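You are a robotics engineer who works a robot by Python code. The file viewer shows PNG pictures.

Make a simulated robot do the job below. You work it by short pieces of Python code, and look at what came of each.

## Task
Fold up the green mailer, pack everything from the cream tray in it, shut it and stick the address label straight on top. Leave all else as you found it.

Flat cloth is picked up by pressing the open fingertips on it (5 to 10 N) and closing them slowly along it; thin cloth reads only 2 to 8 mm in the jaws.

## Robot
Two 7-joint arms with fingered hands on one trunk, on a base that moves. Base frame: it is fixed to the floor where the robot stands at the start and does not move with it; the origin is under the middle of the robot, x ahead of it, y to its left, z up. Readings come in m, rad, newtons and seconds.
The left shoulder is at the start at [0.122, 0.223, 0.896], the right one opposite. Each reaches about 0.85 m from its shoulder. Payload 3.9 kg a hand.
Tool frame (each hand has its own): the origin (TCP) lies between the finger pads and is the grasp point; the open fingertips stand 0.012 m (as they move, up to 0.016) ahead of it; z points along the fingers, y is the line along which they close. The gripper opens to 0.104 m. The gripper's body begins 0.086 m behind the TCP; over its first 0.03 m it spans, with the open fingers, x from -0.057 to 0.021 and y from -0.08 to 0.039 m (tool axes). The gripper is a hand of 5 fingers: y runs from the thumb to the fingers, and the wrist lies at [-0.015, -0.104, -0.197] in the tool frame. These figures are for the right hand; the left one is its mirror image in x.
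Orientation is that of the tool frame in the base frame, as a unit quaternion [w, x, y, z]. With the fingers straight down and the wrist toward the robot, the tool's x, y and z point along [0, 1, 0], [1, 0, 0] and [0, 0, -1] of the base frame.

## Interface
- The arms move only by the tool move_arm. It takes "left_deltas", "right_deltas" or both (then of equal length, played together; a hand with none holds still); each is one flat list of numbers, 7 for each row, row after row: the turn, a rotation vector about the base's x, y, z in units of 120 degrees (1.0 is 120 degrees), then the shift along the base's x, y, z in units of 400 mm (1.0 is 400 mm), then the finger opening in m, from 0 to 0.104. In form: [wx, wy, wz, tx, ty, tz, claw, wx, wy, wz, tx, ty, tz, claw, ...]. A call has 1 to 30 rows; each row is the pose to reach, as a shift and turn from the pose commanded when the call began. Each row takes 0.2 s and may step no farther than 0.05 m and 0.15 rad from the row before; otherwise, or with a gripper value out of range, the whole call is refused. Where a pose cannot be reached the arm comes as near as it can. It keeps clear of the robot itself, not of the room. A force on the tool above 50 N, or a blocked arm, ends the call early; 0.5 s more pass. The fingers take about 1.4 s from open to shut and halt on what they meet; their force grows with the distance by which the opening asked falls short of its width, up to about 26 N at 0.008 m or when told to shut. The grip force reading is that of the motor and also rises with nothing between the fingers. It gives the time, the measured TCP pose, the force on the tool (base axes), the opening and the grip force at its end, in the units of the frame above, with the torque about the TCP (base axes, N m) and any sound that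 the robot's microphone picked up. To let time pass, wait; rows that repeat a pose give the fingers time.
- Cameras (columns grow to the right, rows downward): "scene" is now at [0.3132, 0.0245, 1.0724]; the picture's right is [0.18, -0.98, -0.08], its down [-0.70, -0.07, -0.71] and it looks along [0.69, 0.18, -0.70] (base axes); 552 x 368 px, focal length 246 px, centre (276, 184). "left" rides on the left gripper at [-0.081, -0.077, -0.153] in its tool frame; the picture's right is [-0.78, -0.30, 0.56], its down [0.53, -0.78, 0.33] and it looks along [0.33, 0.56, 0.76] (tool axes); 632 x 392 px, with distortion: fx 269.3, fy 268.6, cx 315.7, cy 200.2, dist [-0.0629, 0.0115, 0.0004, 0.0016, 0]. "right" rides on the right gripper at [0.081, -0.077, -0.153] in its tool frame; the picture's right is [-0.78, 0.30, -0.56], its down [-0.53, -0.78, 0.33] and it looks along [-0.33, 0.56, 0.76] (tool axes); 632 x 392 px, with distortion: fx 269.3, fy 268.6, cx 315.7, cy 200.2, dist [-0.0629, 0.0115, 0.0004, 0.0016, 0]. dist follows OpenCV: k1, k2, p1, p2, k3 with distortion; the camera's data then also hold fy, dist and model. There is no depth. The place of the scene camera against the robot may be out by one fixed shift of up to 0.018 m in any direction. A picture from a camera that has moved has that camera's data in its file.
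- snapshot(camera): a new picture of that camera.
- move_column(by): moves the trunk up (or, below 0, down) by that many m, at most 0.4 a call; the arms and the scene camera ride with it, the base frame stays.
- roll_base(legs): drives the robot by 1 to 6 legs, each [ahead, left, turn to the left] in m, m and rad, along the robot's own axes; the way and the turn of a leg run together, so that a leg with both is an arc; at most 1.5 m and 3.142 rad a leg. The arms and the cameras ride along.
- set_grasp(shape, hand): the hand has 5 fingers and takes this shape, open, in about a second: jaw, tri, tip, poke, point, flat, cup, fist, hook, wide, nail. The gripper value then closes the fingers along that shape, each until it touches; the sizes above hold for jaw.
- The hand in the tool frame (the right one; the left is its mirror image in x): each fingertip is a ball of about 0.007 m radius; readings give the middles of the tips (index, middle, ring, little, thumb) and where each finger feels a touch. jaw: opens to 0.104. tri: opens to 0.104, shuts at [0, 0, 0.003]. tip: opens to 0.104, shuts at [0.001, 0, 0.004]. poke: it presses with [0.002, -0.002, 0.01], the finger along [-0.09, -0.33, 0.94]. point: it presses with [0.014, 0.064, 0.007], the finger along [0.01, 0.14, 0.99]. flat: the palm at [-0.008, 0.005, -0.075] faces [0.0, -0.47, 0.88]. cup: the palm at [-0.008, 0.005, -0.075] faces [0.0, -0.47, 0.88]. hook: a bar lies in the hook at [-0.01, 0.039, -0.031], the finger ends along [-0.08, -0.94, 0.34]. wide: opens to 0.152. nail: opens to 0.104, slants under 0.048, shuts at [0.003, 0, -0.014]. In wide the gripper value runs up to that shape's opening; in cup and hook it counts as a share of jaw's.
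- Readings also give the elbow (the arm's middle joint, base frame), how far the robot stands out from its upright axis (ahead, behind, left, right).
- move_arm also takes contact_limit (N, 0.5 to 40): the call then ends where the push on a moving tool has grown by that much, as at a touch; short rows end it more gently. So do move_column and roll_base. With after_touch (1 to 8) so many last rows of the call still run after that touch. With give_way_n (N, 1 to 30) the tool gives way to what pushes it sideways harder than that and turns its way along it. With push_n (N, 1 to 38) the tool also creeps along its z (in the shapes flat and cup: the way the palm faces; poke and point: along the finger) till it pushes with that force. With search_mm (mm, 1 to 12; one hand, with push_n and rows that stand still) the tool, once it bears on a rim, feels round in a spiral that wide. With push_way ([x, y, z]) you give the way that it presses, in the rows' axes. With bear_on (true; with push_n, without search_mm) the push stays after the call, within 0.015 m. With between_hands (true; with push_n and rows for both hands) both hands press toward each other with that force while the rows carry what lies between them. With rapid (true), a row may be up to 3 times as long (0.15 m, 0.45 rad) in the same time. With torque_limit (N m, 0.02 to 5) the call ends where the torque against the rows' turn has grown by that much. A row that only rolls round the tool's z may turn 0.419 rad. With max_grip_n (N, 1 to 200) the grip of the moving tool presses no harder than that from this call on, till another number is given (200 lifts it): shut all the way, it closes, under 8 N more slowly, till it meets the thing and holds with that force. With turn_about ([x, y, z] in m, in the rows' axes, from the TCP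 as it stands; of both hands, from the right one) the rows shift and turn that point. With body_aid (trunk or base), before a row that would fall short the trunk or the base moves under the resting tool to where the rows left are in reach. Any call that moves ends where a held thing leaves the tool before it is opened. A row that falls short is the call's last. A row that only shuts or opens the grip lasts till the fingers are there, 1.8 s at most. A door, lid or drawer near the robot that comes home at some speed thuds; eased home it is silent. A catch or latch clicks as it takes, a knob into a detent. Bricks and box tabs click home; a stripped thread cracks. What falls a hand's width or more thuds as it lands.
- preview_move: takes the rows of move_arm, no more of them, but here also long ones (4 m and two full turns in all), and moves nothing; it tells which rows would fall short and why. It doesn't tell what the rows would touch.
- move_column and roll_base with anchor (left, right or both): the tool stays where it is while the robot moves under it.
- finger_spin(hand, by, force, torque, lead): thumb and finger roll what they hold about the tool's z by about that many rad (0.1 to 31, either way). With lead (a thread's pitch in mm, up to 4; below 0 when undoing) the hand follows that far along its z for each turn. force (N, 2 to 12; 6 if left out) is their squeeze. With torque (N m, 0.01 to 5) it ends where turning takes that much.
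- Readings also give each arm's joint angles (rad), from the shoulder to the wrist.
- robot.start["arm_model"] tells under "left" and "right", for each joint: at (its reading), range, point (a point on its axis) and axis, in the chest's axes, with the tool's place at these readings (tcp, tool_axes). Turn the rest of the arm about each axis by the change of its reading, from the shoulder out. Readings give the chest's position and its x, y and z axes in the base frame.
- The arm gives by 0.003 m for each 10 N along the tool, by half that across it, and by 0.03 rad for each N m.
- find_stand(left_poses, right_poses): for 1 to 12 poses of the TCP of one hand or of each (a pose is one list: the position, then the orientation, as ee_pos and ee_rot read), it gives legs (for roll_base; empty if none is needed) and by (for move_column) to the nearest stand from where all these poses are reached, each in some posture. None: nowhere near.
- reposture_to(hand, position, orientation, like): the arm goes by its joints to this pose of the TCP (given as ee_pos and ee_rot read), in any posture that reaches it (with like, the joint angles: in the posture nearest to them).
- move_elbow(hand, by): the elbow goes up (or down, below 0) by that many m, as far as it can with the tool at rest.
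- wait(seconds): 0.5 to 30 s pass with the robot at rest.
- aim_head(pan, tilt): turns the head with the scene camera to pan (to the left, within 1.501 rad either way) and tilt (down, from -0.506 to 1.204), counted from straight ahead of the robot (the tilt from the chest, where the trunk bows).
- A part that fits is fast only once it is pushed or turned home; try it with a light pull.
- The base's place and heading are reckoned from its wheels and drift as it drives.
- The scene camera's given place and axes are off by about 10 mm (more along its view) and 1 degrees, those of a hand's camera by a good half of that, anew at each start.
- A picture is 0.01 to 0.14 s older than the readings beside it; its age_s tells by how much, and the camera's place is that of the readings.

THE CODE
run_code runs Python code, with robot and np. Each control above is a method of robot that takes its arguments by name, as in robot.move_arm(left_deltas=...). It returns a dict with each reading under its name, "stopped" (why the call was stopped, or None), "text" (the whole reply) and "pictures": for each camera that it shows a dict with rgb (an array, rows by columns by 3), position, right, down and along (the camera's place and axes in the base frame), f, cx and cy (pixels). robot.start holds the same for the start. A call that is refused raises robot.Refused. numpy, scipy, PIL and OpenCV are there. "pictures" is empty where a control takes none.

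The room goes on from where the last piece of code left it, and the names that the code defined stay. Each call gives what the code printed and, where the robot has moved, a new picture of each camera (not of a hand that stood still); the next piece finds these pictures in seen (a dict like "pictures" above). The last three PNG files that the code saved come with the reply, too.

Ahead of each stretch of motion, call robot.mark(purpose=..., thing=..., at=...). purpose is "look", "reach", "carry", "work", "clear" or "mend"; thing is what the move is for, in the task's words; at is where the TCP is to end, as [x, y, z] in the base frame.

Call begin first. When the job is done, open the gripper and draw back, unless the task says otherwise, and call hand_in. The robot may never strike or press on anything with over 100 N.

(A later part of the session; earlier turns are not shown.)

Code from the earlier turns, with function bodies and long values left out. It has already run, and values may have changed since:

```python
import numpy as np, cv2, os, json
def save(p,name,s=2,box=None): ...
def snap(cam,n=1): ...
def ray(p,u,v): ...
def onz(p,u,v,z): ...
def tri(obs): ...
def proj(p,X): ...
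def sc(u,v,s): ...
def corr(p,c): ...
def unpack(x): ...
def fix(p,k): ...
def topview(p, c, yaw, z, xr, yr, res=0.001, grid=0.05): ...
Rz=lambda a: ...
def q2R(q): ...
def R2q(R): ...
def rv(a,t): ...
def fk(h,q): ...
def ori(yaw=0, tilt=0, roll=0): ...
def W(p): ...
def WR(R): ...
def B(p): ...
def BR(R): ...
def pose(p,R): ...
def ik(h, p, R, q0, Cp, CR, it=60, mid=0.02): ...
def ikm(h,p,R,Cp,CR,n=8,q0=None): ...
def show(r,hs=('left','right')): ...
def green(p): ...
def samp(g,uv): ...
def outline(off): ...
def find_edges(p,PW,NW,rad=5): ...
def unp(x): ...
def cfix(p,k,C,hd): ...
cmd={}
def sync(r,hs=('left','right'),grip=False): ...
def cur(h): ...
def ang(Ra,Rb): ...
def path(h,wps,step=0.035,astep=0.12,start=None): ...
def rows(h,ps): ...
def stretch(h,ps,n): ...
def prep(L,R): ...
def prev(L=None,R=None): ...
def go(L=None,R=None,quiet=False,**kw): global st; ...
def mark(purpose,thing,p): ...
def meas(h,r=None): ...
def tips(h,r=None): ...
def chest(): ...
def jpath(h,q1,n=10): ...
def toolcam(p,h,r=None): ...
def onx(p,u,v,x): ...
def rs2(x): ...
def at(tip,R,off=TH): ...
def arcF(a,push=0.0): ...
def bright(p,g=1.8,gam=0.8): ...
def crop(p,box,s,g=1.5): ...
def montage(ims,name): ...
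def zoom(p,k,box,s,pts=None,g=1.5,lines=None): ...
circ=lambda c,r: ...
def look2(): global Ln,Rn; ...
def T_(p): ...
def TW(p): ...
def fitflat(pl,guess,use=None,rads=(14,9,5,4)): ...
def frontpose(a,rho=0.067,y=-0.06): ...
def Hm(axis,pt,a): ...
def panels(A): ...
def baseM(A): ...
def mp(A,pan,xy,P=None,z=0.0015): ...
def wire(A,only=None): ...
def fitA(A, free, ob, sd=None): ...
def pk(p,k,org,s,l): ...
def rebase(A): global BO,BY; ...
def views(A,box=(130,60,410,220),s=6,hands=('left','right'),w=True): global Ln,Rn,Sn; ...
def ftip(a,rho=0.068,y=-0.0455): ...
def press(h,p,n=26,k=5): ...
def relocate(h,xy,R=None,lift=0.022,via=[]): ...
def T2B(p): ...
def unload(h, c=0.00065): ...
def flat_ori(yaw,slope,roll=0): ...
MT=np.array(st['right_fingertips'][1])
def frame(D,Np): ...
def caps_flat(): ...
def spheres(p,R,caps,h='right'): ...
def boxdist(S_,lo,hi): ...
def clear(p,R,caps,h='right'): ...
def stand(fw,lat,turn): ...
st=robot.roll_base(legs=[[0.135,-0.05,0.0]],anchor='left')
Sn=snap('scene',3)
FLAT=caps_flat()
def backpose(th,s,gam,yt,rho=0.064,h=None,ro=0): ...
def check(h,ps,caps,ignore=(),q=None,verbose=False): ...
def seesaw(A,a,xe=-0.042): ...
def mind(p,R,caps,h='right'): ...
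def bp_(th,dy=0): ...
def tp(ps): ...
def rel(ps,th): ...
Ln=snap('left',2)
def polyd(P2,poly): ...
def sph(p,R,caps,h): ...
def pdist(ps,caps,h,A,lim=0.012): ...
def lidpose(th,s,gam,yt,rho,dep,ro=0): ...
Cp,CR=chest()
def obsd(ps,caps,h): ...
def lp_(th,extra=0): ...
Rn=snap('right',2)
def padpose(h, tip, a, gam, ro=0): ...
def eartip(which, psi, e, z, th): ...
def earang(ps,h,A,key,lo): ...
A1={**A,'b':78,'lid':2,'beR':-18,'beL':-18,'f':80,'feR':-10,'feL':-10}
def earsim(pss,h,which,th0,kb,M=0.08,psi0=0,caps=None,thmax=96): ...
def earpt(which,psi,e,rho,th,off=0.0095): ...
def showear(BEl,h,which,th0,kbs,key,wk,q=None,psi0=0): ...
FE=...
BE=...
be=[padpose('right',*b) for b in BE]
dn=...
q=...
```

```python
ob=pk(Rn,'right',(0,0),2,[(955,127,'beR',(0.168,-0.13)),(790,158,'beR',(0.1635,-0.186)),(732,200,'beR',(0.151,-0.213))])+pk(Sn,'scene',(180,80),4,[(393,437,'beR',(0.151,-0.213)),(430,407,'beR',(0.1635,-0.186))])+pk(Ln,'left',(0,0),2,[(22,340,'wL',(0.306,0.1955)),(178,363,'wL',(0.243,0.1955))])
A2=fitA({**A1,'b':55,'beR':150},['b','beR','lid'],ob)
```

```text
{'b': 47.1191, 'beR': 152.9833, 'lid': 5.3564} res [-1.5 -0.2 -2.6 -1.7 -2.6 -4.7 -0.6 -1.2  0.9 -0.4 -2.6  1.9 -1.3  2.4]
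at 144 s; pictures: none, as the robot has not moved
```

```python
FE=[([-0.126,-0.190,0.044],0,26,25),([-0.102,-0.189,0.044],0,26,25),([-0.078,-0.183,0.044],0,26,25),([-0.058,-0.168,0.044],0,26,22),([-0.045,-0.146,0.044],0,26,18),([-0.041,-0.122,0.045],0,25,14),([-0.047,-0.100,0.046],-2,24,8),([-0.058,-0.084,0.047],-4,22,4),([-0.069,-0.075,0.048],-5,20,2)]
fe=[padpose('right',*b) for b in FE]
mid=[padpose('right',*b) for b in [([0.058,-0.092,0.048],14,22,-2),([0.040,-0.122,0.047],12,24,2),([0.015,-0.16,0.047],9,25,8),([-0.035,-0.21,0.046],5,26,15),([-0.085,-0.236,0.045],2,26,21),([-0.124,-0.226,0.044],0,26,25)]]
tr=path('right',mid+[fe[0]],step=0.04,astep=0.14)
A1.update(b=70,beR=88,feR=-8,feL=-8,f=80)
for ps in tr: print((ps[0]+ps[1]@MT).round(3),obsd(ps,FLAT,'right'),pdist(ps,FLAT,'right',A1))
sw=path('right',fe[1:]+[(None,None,None)]*2,step=0.03,astep=0.145,start=fe[0])
check('right',tr+sw,FLAT)
mark('work','green mailer',fe[-1][0])
go(R=tr+sw)
views({**A1,'f':69,'feR':157},box=(180,80,420,320),s=4,hands=('left','right'))
```

```text
[ 0.058 -0.092  0.048] {'table': (11.4, 3.9)} {'base': (10.7, 3.9, '+'), 'beR': (-8.7, 1.5, '-'), 'sR': (9.9, 3.9, '+')}
[ 0.04  -0.122  0.047] {'table': (12.1, 3.9)} {'beR': (-7.8, 1.8, '+'), 'sR': (10.6, 3.9, '+')}
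[ 0.028 -0.141  0.047] {'table': (12.8, 3.9)} {'beR': (-1.5, 0.9, '-'), 'sR': (11.3, 3.9, '+')}
[ 0.015 -0.16   0.047] {'table': (13.4, 3.9)} {'sR': (11.9, 3.9, '+')}
[-0.01  -0.185  0.047] {'table': (13.9, 3.9)} {}
[-0.035 -0.21   0.046] {'table': (14.4, 3.9)} {}
[-0.06  -0.223  0.046] {'table': (17.1, 3.9)} {}
[-0.085 -0.236  0.045] {} {}
[-0.124 -0.226  0.044] {} {}
[-0.126 -0.19   0.044] {} {'feR': (3.4, 2.8, '-')}
right 20 rows; joint margin 0.41 unreached [] near {'table': (0.011, 3, 0)}
t 148.2 stopped None
right B [-0.1299 -0.1565  0.0827] F [0.2 0.6 0.4] M [0.0, -0.02, -0.03] w 0.0961 gf 0.0 flat q [0.356, 0.794, -0.576, 1.89, 2.051, -1.518, 0.223] el [-0.24 -0.49  0.13]
  >> left_mean force: [0.47, -2.11, 31.21]
  >> left_still pressing with: 32
  >> left_touch: [[-0.0058, -0.0003, 0.0079], -, -, -, -]
  >> right_mean force: [0.33, -0.32, 0.09]
  >> right_touch: [-, [-0.0111, 0.1067, -0.0132], -, -, -]
  >> right joints allow a turn about the tool's z of: [3.142, -1.745]
at 148 s; pictures: scene, right, a.png, b.png, c.png
```

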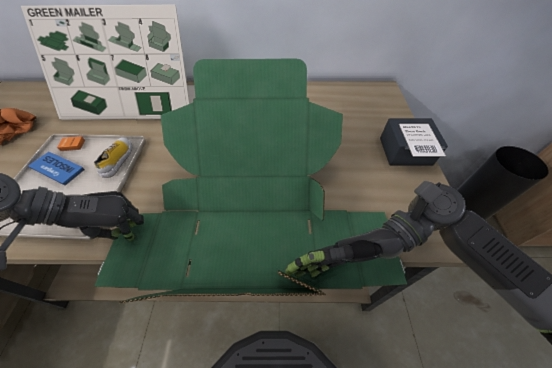

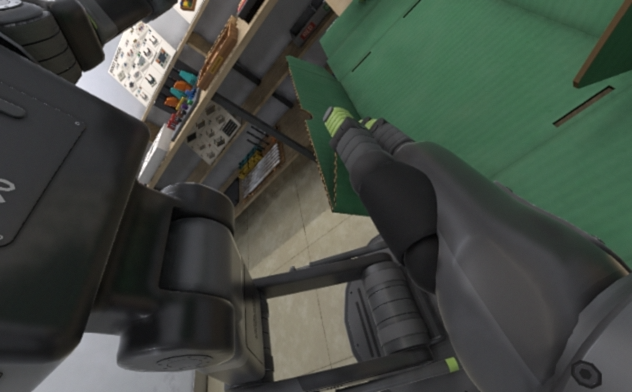

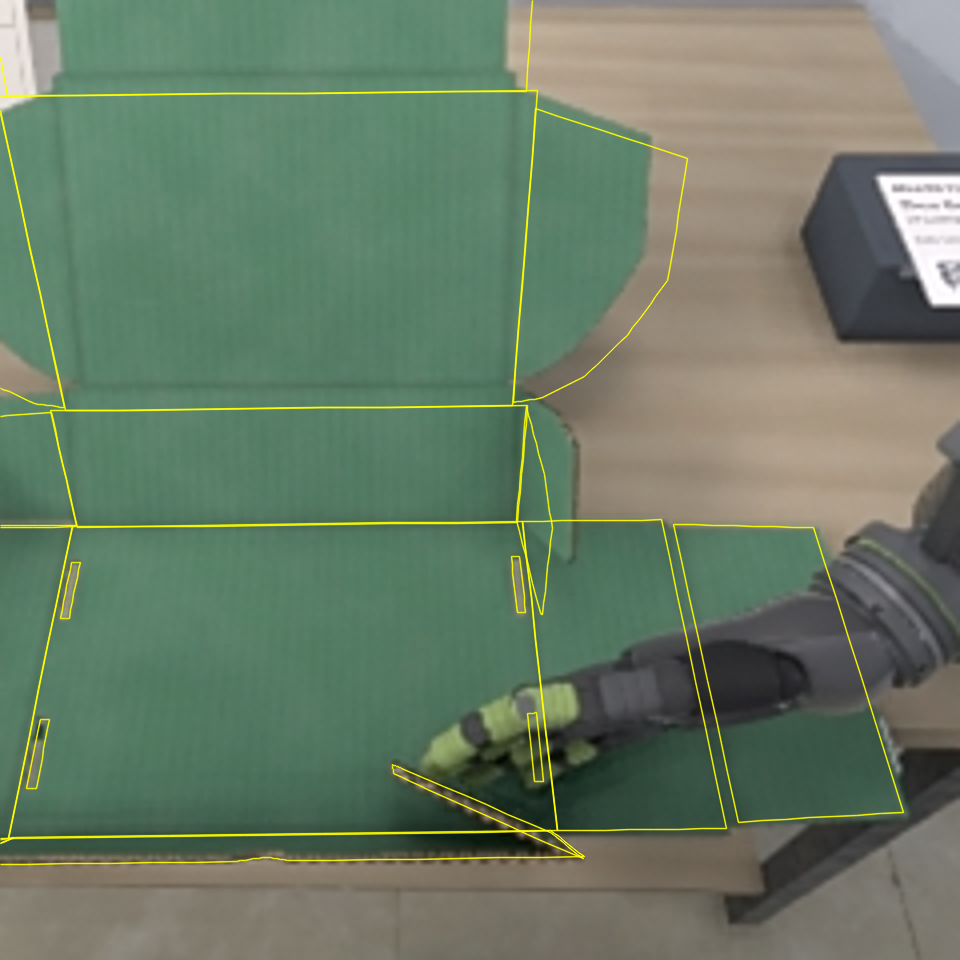

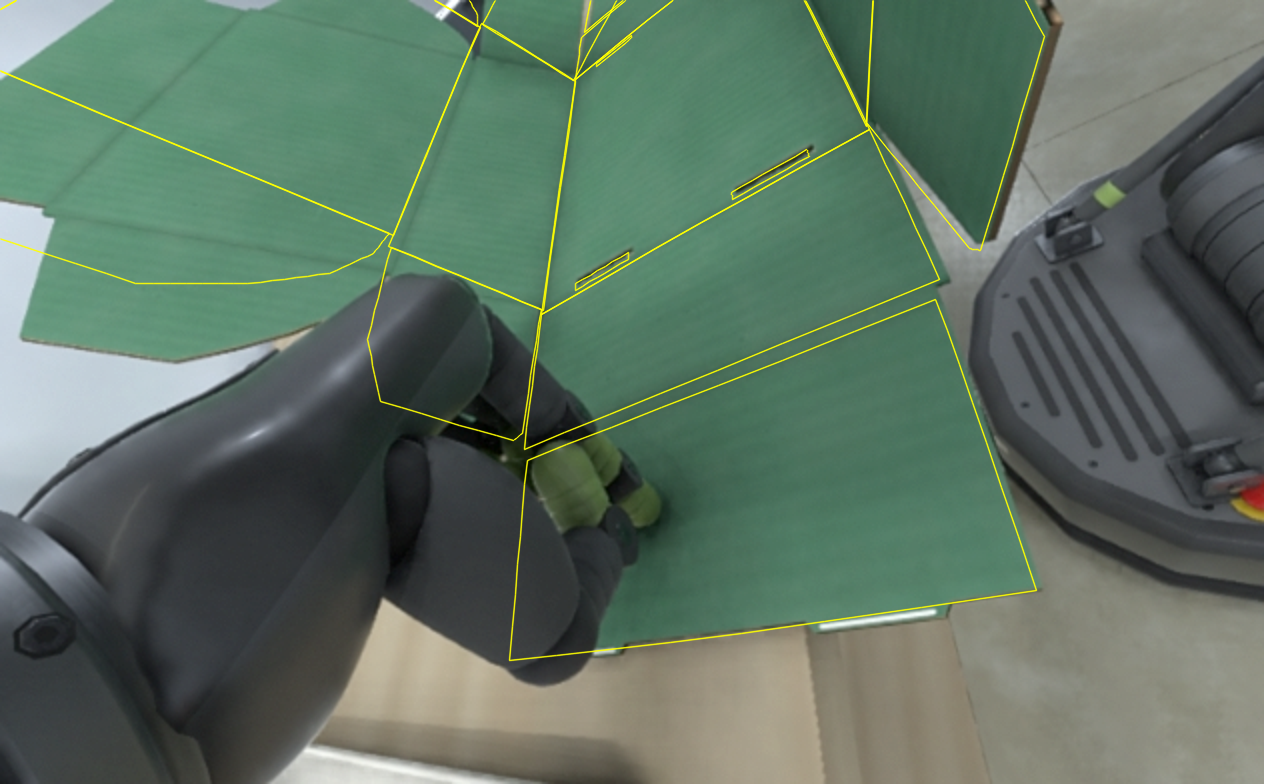

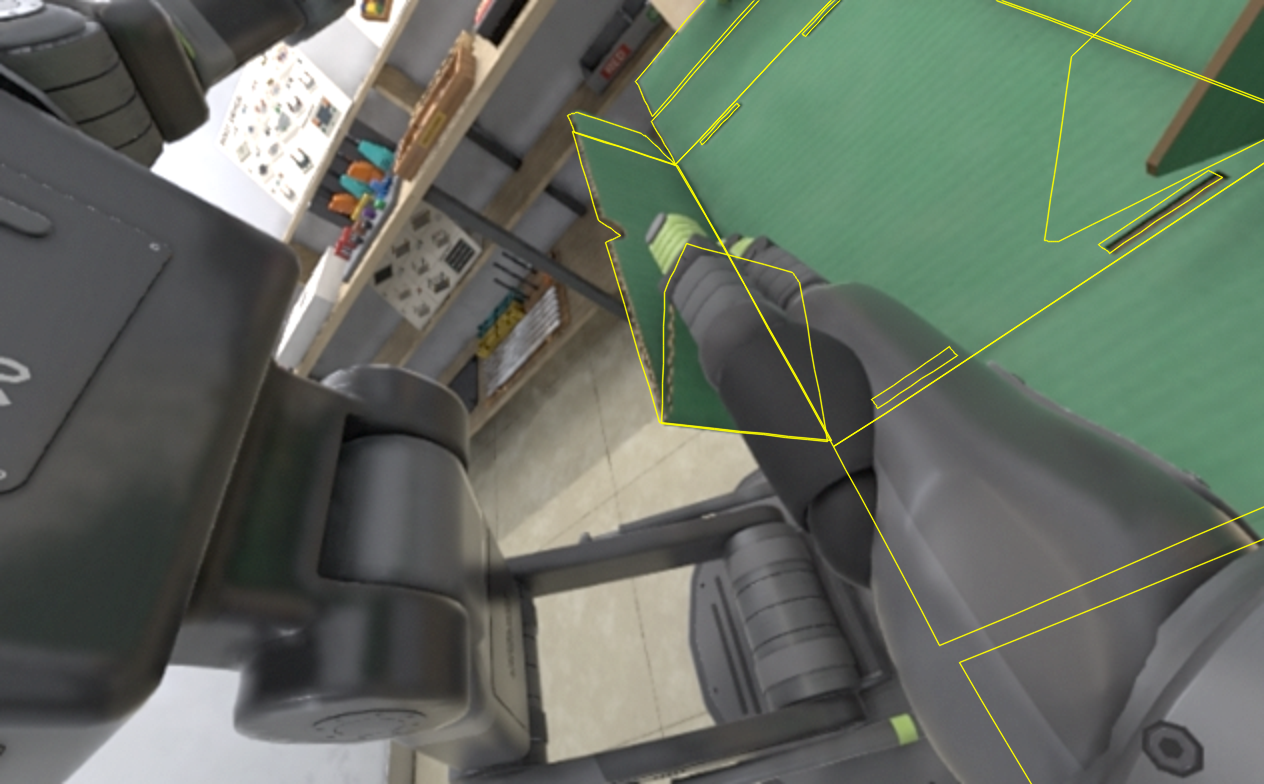

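```python
ob=pk(Rn,'right',(0,0),2,[(1150,170,'beR',(0.091,-0.211))])+pk(Sn,'scene',(180,80),4,[(572,560,'beR',(0.091,-0.211)),(577,445,'beR',(0.151,-0.213)),(556,410,'beR',(0.1635,-0.186)),(650,137,'wR',(0.306,-0.1955))])+pk(Ln,'left',(0,0),2,[(22,339,'wL',(0.306,0.1955)),(178,362,'wL',(0.243,0.1955))])
A2=fitA({**A1,'b':55,'beR':70},['b','beR','lid'],ob)
ob=pk(Sn,'scene',(180,80),4,[(395,770,'feR',(-0.151,-0.213)),(582,856,'f',(-0.1695,-0.13))])+pk(Rn,'right',(0,0),2,[(662,424,'f',(-0.1695,-0.13)),(672,300,'feR',(-0.1635,-0.186)),(620,236,'f',(-0.159,0))])
A2=fitA({**A2,'f':70,'feR':155},['f','feR'],ob)
```

```text
{'b': 47.0319, 'beR': 76.3771, 'lid': 6.0437} res [-0.4 -0.   0.8 -0.7  0.7 -0.4  0.6  0.  -0.4  0.1 -3.   2.  -1.3  2.8]
{'f': 68.787, 'feR': 156.2685} res [-0.1  0.4  0.6  0.4 -1.5 -0.7 -3.7 -4.1  0.2  0. ]
at 148 s; pictures: none, as the robot has not moved
```

```python
A1.update(b=47,lid=6,beR=76,feR=77,f=76)
outp=[padpose('right',*b) for b in [([-0.052,-0.092,0.047],-3,23,6),([-0.038,-0.125,0.047],0,24,4),([-0.030,-0.165,0.052],4,24,0),([-0.005,-0.205,0.065],8,22,-6)]]
tr=path('right',outp,step=0.04,astep=0.14)
for ps in tr: print((ps[0]+ps[1]@MT).round(3),obsd(ps,FLAT,'right'),pdist(ps,FLAT,'right',A1))
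mark('clear','green mailer',tr[-1][0])
go(R=tr)
views(A1,box=(180,80,420,320),s=4,hands=('left','right'))
```

```text
[-0.052 -0.092  0.047] {'table': (13.7, 3.9)} {'base': (11.3, 3.9, '+'), 'feR': (-8.9, 2.5, '+'), 'sR': (10.0, 3.9, '+')}
[-0.038 -0.125  0.047] {'table': (12.2, 3.9)} {'feR': (-8.9, 0.7, '-'), 'sR': (10.7, 3.9, '+')}
[-0.03  -0.165  0.052] {'table': (17.1, 3.9)} {'feR': (9.2, 0.9, '-')}
[-0.017 -0.185  0.059] {'table': (22.8, 3.9)} {}
[-0.005 -0.205  0.065] {'table': (28.5, 3.9)} {}
t 149.8 stopped None
right B [-0.0791 -0.2667  0.1142] F [-0.5  0.4  0.3] M [0.01, -0.01, -0.02] w 0.0961 gf 0.1 flat q [0.264, 1.03, -0.363, 1.723, 2.29, -1.559, 0.213] el [-0.27 -0.54  0.18]
  >> left_still pressing with: 32
  >> left_touch: [[-0.0055, -0.0014, 0.0091], -, -, -, -]
  >> right joints allow a turn about the tool's z of: [2.618, -1.396]
at 150 s; pictures: scene, right, a.png, b.png, c.png
```

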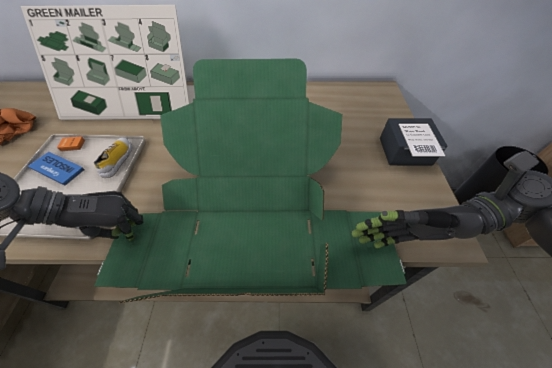

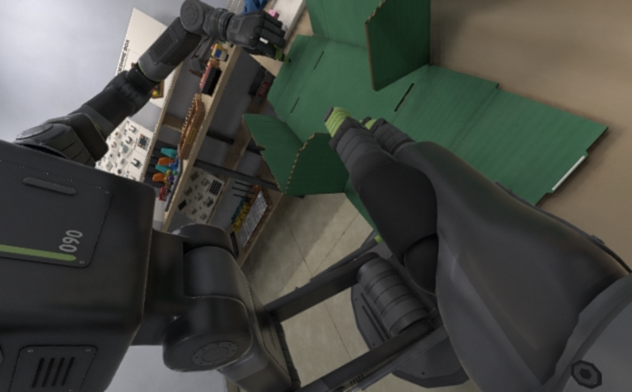

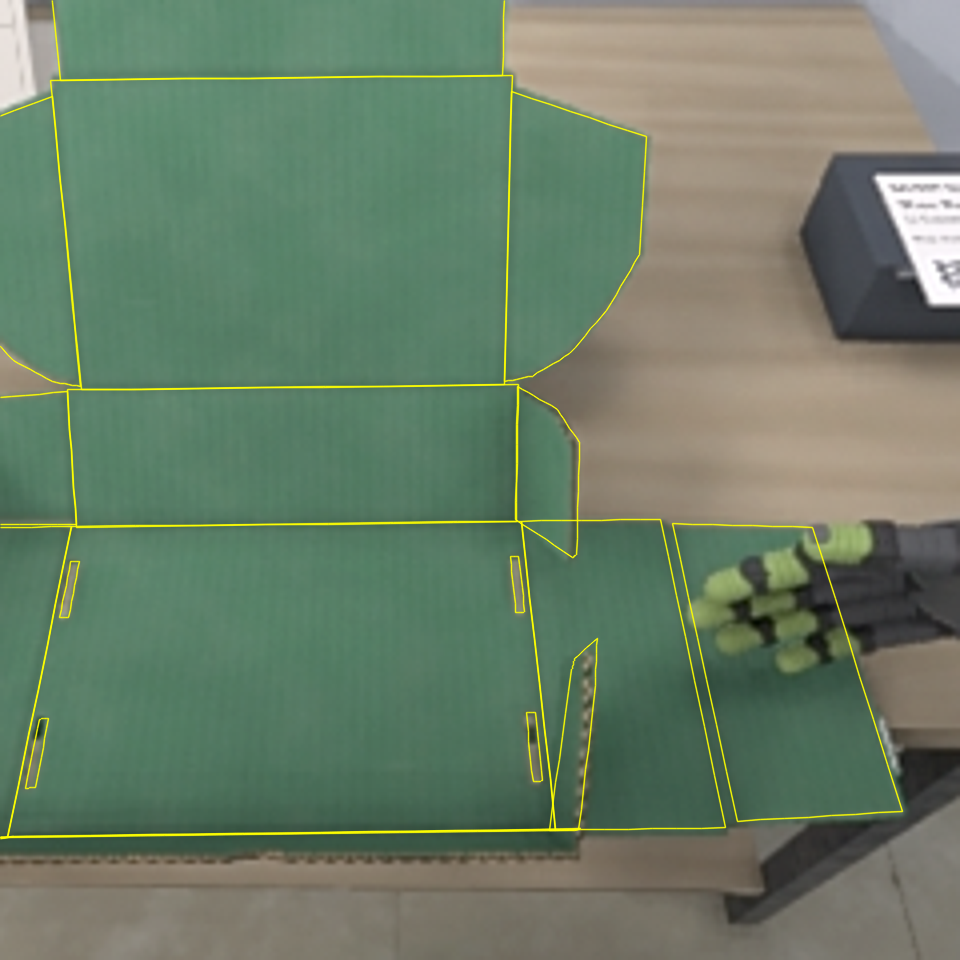

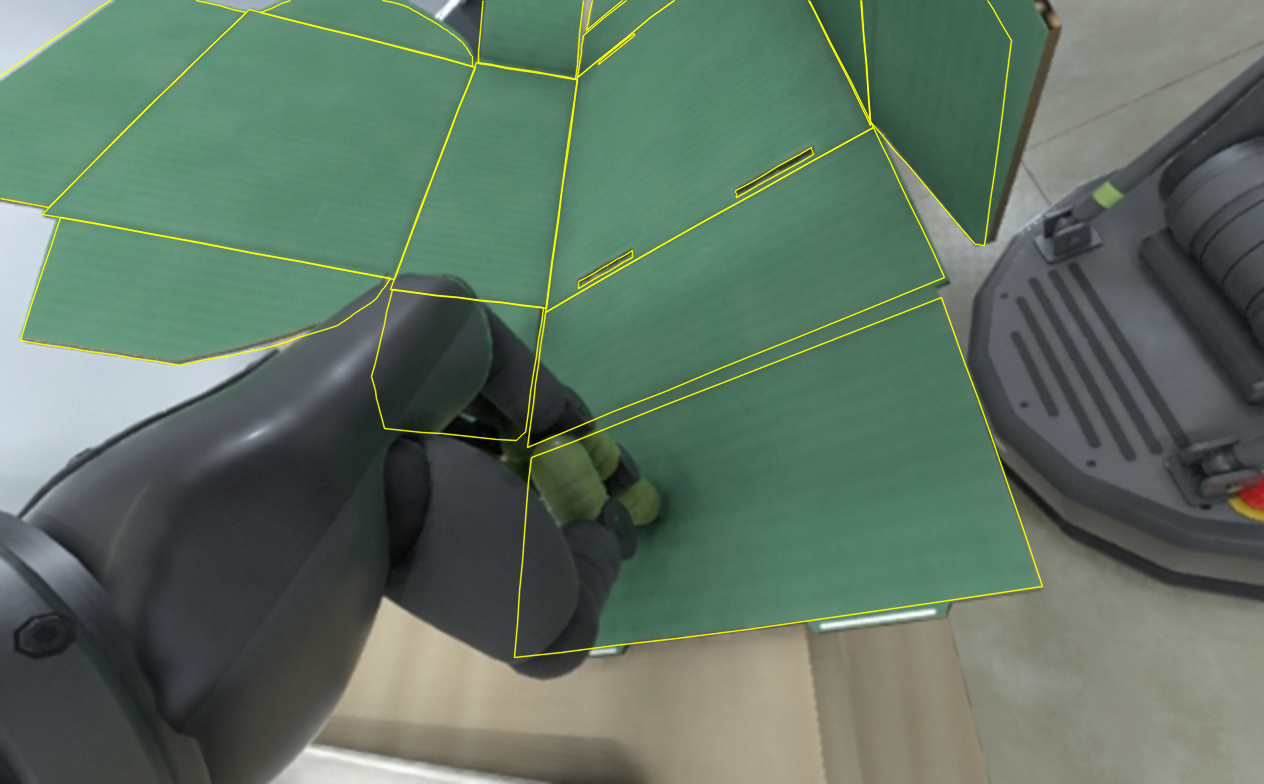

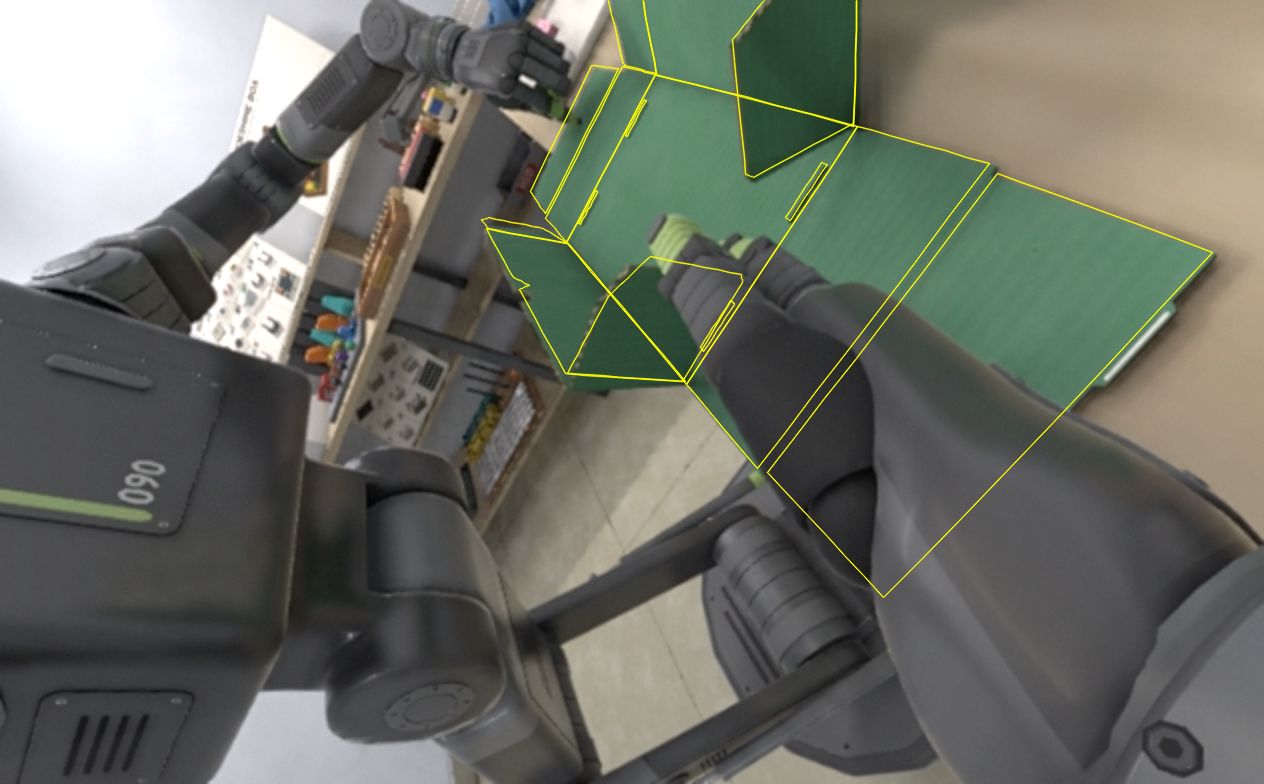

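```python
def finger3(kn,tip,L=(0.045,0.028,0.024),c=0.8):
    # planar three-link finger from knuckle to tip, bulging toward +y
    kn=np.array(kn,float);tip=np.array(tip,float);d=tip-kn;D=np.hypot(d[1],d[2])
    def end(b):
        a=np.array([0,b,b*(1+c)]);return np.c_[np.cumsum(np.array(L)*np.cos(a)),np.cumsum(np.array(L)*np.sin(a))]
    bs=np.linspace(0,1.9,200);b=bs[np.argmin([abs(np.linalg.norm(end(x)[-1])-D) for x in bs])]
    E=end(b);r=np.arctan2(d[2],d[1])-np.arctan2(E[-1,1],E[-1,0]);R2=np.array([[np.cos(r),-np.sin(r)],[np.sin(r),np.cos(r)]]);E=E@R2.T
    f=np.cumsum(L)/sum(L);P=[kn]+[np.r_[kn[0]+f[i]*d[0],kn[1:]+E[i]] for i in range(3)];P[-1]=tip
    return [(P[i],P[i+1],(0.0085,0.008,0.007)[i]) for i in range(3)]
def JAW(g):
    w=max(0,g-0.104)/0.048;dz=-0.017*w**1.3;s=min(g,0.104)/0.104
    T=[(0.006,0.007+g/2,0.004+dz),(-0.011,0.007+g/2,0.004+dz),(-0.0275,0.008+g/2,dz),(-0.0425,0.010+g*0.452,-0.012-0.007*s+dz)]
    K=[(0.008,0.018,-0.063),(-0.011,0.018,-0.063),(-0.029,0.018,-0.063),(-0.046,0.018,-0.063)];sc=[0.9,1,0.93,0.72]
    c=[]
    for k,t,s_ in zip(K,T,sc): c+=finger3(k,t,np.array((0.045,0.028,0.024))*s_)
    tt=np.array((0,-0.008-g/2,0.003+dz));ip=np.array((0.002,-0.026-g*0.30,-0.026+dz*0.6));mc=np.array((0.006,-0.042-g*0.10,-0.062))
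    c+=[(ip,tt,0.008),(mc,ip,0.011),(np.array((0.008,-0.035,-0.1)),mc,0.014)]
    return c+[((0.003,0.012,-0.088),(0.0,-0.04,-0.122),0.014),((-0.019,0.012,-0.088),(-0.018,-0.04,-0.122),0.014),((-0.041,0.012,-0.088),(-0.035,-0.04,-0.122),0.014)]
for g in (0,0.104,0.152): print(g,[np.round(c[1],3).tolist() for c in JAW(g)[3:6]])
A1.update(b=47,lid=6,beR=76,feR=80,f=69)
def earc(psi,e,rho,th): return earpt(1,psi,e,rho,th,off=0.0)
def gp(psi,th,yaw,g,e=0.067,rho=0.011,tilt=0,roll=0):
    R=ori(yaw,tilt,roll);return at(earc(psi,e,rho,th),R,np.array([0,0,0.004])),R,g
q=np.array(st['right_joint angles'])
g0=gp(76,47,90,0.04)
ap=path('right',[([0.005,-0.185,0.15],ori(82,8,-20),0.05),(g0[0]+[-0.008,0,0.06],ori(90,0,-4),0.04),g0],step=0.035,astep=0.14)
for ps in ap:
    q,e,er,mg,el=ik('right',W(ps[0]),WR(ps[1]),q,Cp,CR,30)
    print(ps[0].round(3),round(e,3),round(mg,2),q.round(1),obsd(ps,JAW(ps[2]),'right'),pdist(ps,JAW(ps[2]),'right',A1))
for psi,th,yaw in ((78,55,90),(84,65,88),(92,75,84),(100,83,80),(102,88,79)):
    ps=gp(psi,th,yaw,0.0015);q,e,er,mg,el=ik('right',W(ps[0]),WR(ps[1]),q,Cp,CR,30)
    print(ps[0].round(3),round(e,3),round(mg,2),q.round(1),pdist(ps,JAW(ps[2]),'right',{**A1,'b':th,'beR':psi,'lid':8,'f':80}))
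```

```text
0 [[-0.011, 0.044, -0.026], [-0.011, 0.03, -0.001], [-0.011, 0.007, 0.004]]
0.104 [[-0.011, 0.059, -0.045], [-0.011, 0.068, -0.018], [-0.011, 0.059, 0.004]]
0.152 [[-0.011, 0.063, -0.058], [-0.011, 0.081, -0.037], [-0.011, 0.083, -0.013]]
[-0.075 -0.26   0.115] 0.0 0.4 [ 0.3  1.  -0.3  1.7  2.2 -1.6  0.2] {} {}
[-0.069 -0.255  0.118] 0.0 0.42 [ 0.3  1.  -0.3  1.8  2.2 -1.6  0.1] {} {}
[-0.063 -0.249  0.12 ] 0.0 0.45 [ 0.4  1.  -0.4  1.8  2.1 -1.6  0.1] {} {}
[-0.058 -0.244  0.123] 0.0 0.49 [ 0.4  1.  -0.4  1.9  2.1 -1.5  0. ] {} {}
[-0.052 -0.239  0.125] 0.0 0.53 [ 0.5  1.  -0.4  1.9  2.  -1.5 -0. ] {} {}
[-0.046 -0.233  0.128] 0.0 0.56 [ 0.5  1.  -0.5  1.9  2.  -1.4 -0.1] {} {}
[-0.041 -0.228  0.13 ] 0.0 0.53 [ 0.6  1.  -0.5  2.   2.  -1.4 -0.2] {} {}
[-0.035 -0.223  0.133] 0.0 0.48 [ 0.6  1.1 -0.5  2.   1.9 -1.4 -0.2] {} {}
[-0.029 -0.217  0.135] 0.0 0.43 [ 0.7  1.1 -0.5  2.1  1.9 -1.3 -0.3] {} {}
[-0.023 -0.212  0.138] 0.0 0.38 [ 0.7  1.1 -0.6  2.1  1.8 -1.3 -0.3] {} {}
[-0.018 -0.206  0.14 ] 0.0 0.33 [ 0.7  1.1 -0.6  2.2  1.7 -1.2 -0.4] {} {}
[-0.012 -0.201  0.143] 0.0 0.28 [ 0.7  1.1 -0.6  2.2  1.7 -1.2 -0.4] {} {}
[-0.006 -0.196  0.145] 0.0 0.23 [ 0.8  1.1 -0.6  2.3  1.6 -1.1 -0.4] {} {}
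[-0.001 -0.19   0.148] 0.0 0.18 [ 0.8  1.1 -0.7  2.3  1.5 -1.1 -0.5] {} {}
[ 0.005 -0.185  0.15 ] 0.0 0.14 [ 0.8  1.1 -0.7  2.4  1.4 -1.  -0.5] {} {}
[ 0.016 -0.172  0.139] 0.0 0.25 [ 0.9  1.  -0.8  2.3  1.5 -1.1 -0.5] {} {}
[ 0.028 -0.159  0.128] 0.0 0.37 [ 1.   0.9 -0.9  2.1  1.5 -1.2 -0.5] {} {}
[ 0.039 -0.146  0.117] 0.0 0.5 [ 1.1  0.8 -1.   2.   1.6 -1.3 -0.6] {} {}
[ 0.043 -0.146  0.087] 0.0 0.56 [ 1.1  0.8 -1.1  2.   1.6 -1.2 -0.6] {} {}
[ 0.047 -0.146  0.057] 0.0 0.63 [ 1.   0.8 -1.1  1.9  1.6 -1.2 -0.7] {} {}
[ 0.04  -0.144  0.052] 0.0 0.6 [ 1.   0.8 -1.1  1.9  1.6 -1.2 -0.7] {'beR': (-3.1, 8.9, '+')}
[ 0.031 -0.137  0.043] 0.0 0.57 [ 1.   0.8 -1.1  1.9  1.5 -1.1 -0.6] {'beR': (-2.2, 8.9, '+')}
[ 0.025 -0.128  0.033] 0.0 0.53 [ 1.   0.8 -1.1  2.   1.4 -1.1 -0.5] {'beR': (-0.8, 8.9, '+')}
[ 0.023 -0.118  0.024] 0.0 0.51 [ 0.9  0.8 -1.1  2.   1.3 -1.1 -0.4] {'base': (11.5, 2.9, '+'), 'beR': (-0.2, 12.9, '-')}
[ 0.022 -0.116  0.018] 0.0 0.51 [ 0.9  0.8 -1.1  2.   1.3 -1.1 -0.3] {'base': (5.8, 2.9, '+'), 'b': (7.6, 9.9, '+'), 'lid': (8.4, 17.0, '+'), 'beR': (-0.2, 12.9, '-'), 'wR': (10.0, 17.1, '+'), 'sR': (8.0, 12.9, '+')}
at 150 s; pictures: none, as the robot has not moved
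```

```python
mark('reach','green mailer',g0[0])
st=robot.set_grasp(shape='jaw',hand='right');cmd['right'][2]=0.104
ap=path('right',[([0.022,-0.172,0.135],ori(84,6,-14),0.05),(g0[0]+[-0.004,0,0.045],ori(90,0,-3),0.04),g0],step=0.03,astep=0.145)
for ps in ap[-7:]: print(ps[0].round(3),pdist(ps,JAW(ps[2]),'right',A1))
go(R=ap)
print(np.array(st['right_fingertips']))
views(A1,box=(180,80,420,320),s=4,hands=('left','right'))
```

```text
[ 0.007 -0.185  0.132] {}
[ 0.015 -0.179  0.133] {}
[ 0.022 -0.172  0.135] {}
[ 0.032 -0.159  0.119] {}
[ 0.043 -0.146  0.102] {}
[ 0.045 -0.146  0.08 ] {}
[ 0.047 -0.146  0.057] {}
t 156.1 stopped None
right B [ 0.0472 -0.1483  0.055 ] F [-0.7 -0.3  0.2] M [0.01, -0.03, 0.02] w 0.0389 gf 0.0 jaw q [0.747, 0.637, -0.682, 1.897, 1.386, -1.475, -0.703] el [-0.15 -0.45  0.15]
  >> left_still pressing with: 32
  >> left_touch: [[-0.0048, 0.0011, 0.011], -, -, -, -]
  >> right joints allow a turn about the tool's z of: [1.745, -2.793]
[[ 0.0058  0.0274  0.0035]
 [-0.0115  0.0269  0.0042]
 [-0.0263  0.027   0.0003]
 [-0.0429  0.0302 -0.012 ]
 [ 0.     -0.0278  0.0035]]
at 156 s; pictures: scene, right, a.png, b.png, c.png
```

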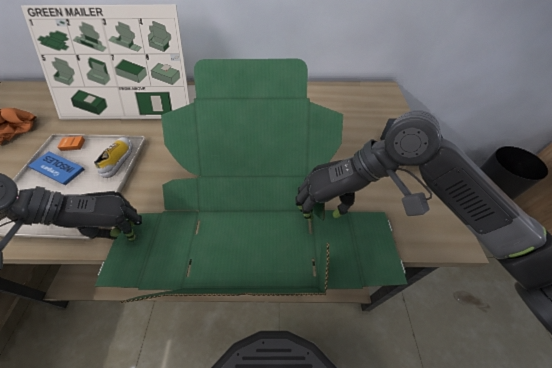

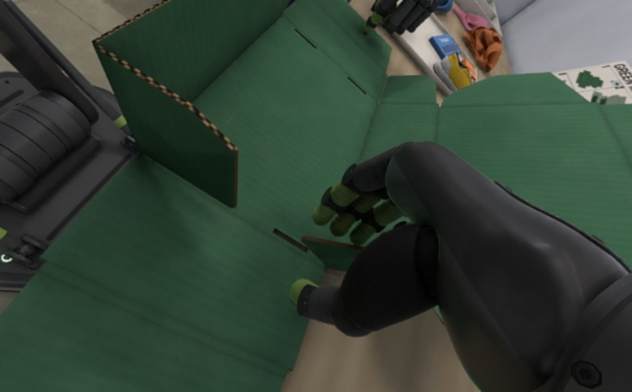

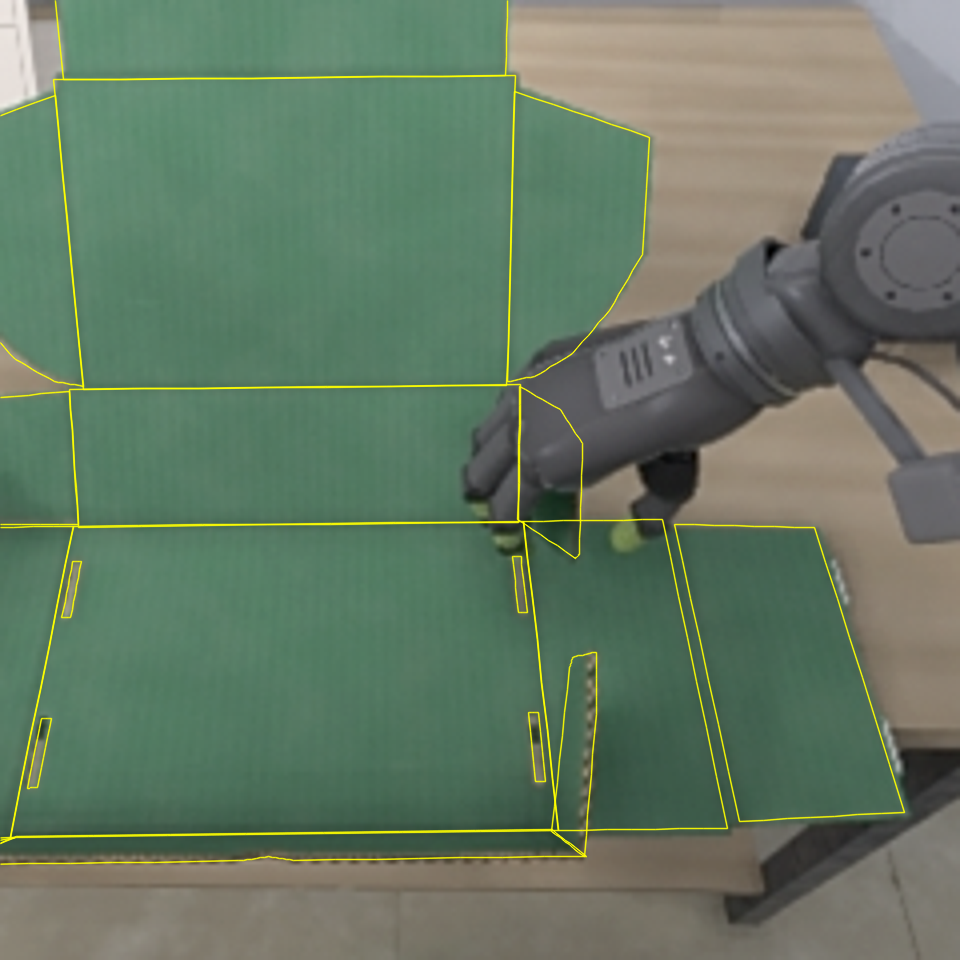

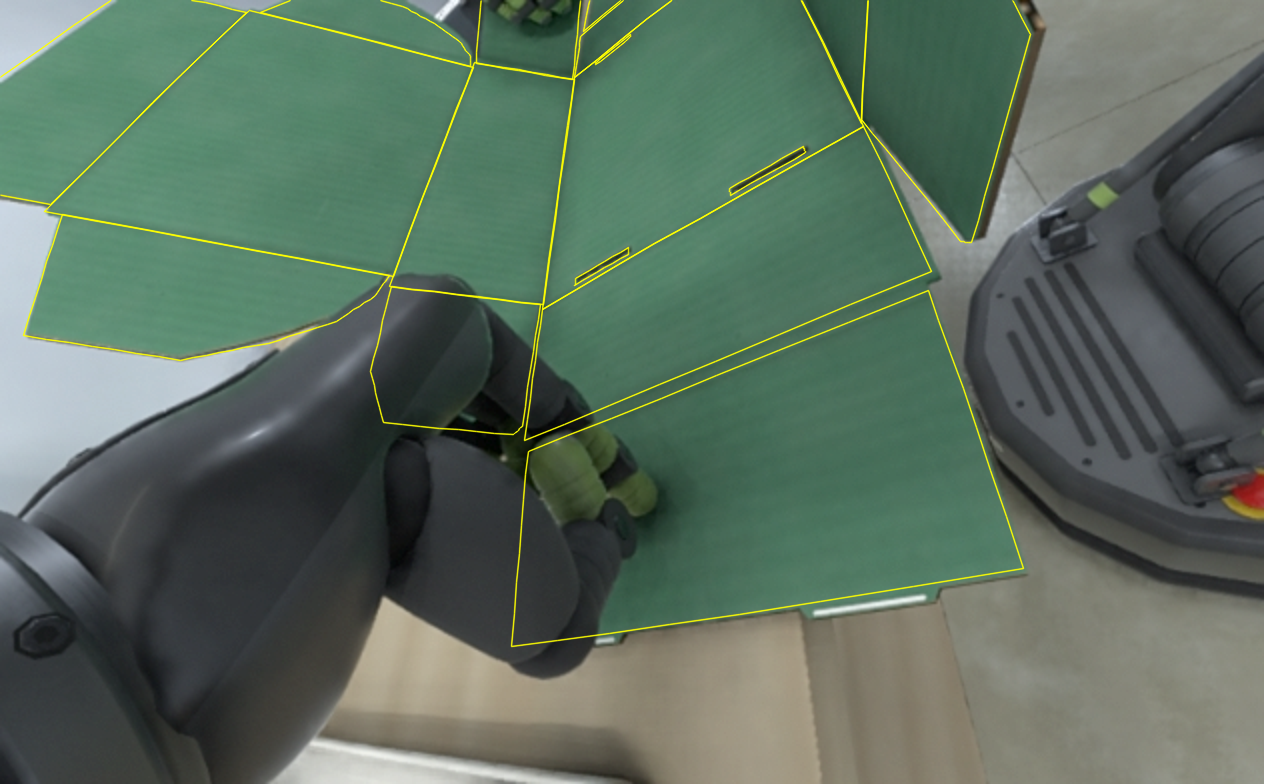

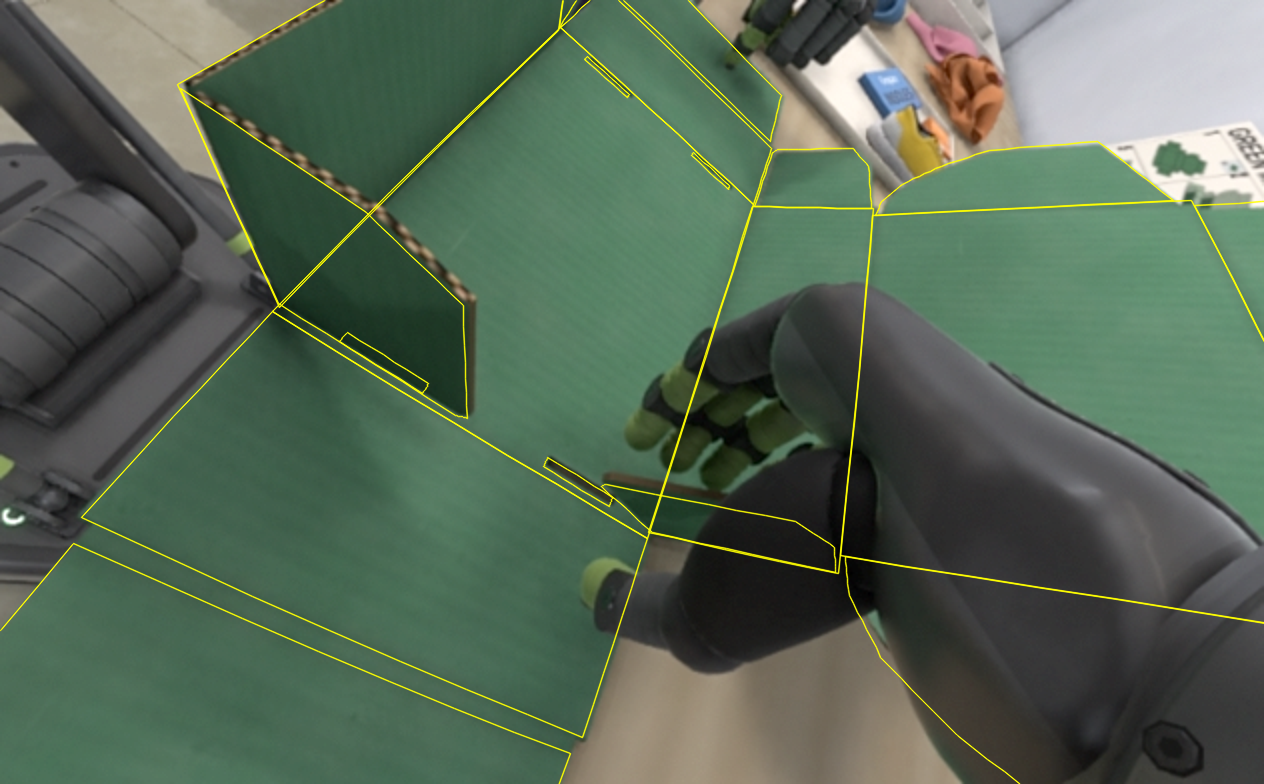

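```python
arc=[gp(psi,th,yaw,0.0) for psi,th,yaw in ((79,55,90),(84,64,88),(91,73,85),(98,81,82),(102,86,80))]
mark('work','green mailer',arc[-1][0])
go(R=[(g0[0]+[0,0.001,0.001],g0[1],0.0)],max_grip_n=10)
go(R=path('right',arc,step=0.015))
print(tips('right').round(4))
views({**A1,'b':86,'beR':102},box=(180,80,420,320),s=4,hands=('left','right'))
```

```text
t 156.8 stopped None
right B [ 0.047  -0.147   0.0573] F [-0.2  0.1  0.1] M [-0.01, 0.01, -0.02] w 0.0233 gf 0.0 jaw q [0.752, 0.634, -0.682, 1.897, 1.386, -1.478, -0.7] el [-0.14 -0.44  0.15]
  >> left_still pressing with: 32
  >> left_touch: [[-0.0054, 0.0027, 0.011], -, -, -, -]
  >> right joints allow a turn about the tool's z of: [1.745, -2.793]
t 158.5 stopped None
right B [ 0.0205 -0.1152  0.0199] F [ 1.  -0.4  0.1] M [0.0, 0.01, -0.01] w 0.0004 gf 9.9 jaw q [0.62, 0.611, -0.735, 2.014, 1.154, -1.353, -0.468] el [-0.17 -0.44  0.12]
  >> left_still pressing with: 32
  >> left_touch: [[-0.005, 0.0038, 0.011], -, -, -, -]
  >> right joints allow a turn about the tool's z of: [2.094, -3.142]
[[ 0.0147 -0.1101  0.0161]
 [ 0.0323 -0.1133  0.0166]
 [ 0.0487 -0.1145  0.02  ]
 [ 0.0629 -0.1178  0.0333]
 [ 0.0201 -0.1182  0.0179]]
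at 159 s; pictures: scene, right, a.png, b.png, c.png
```

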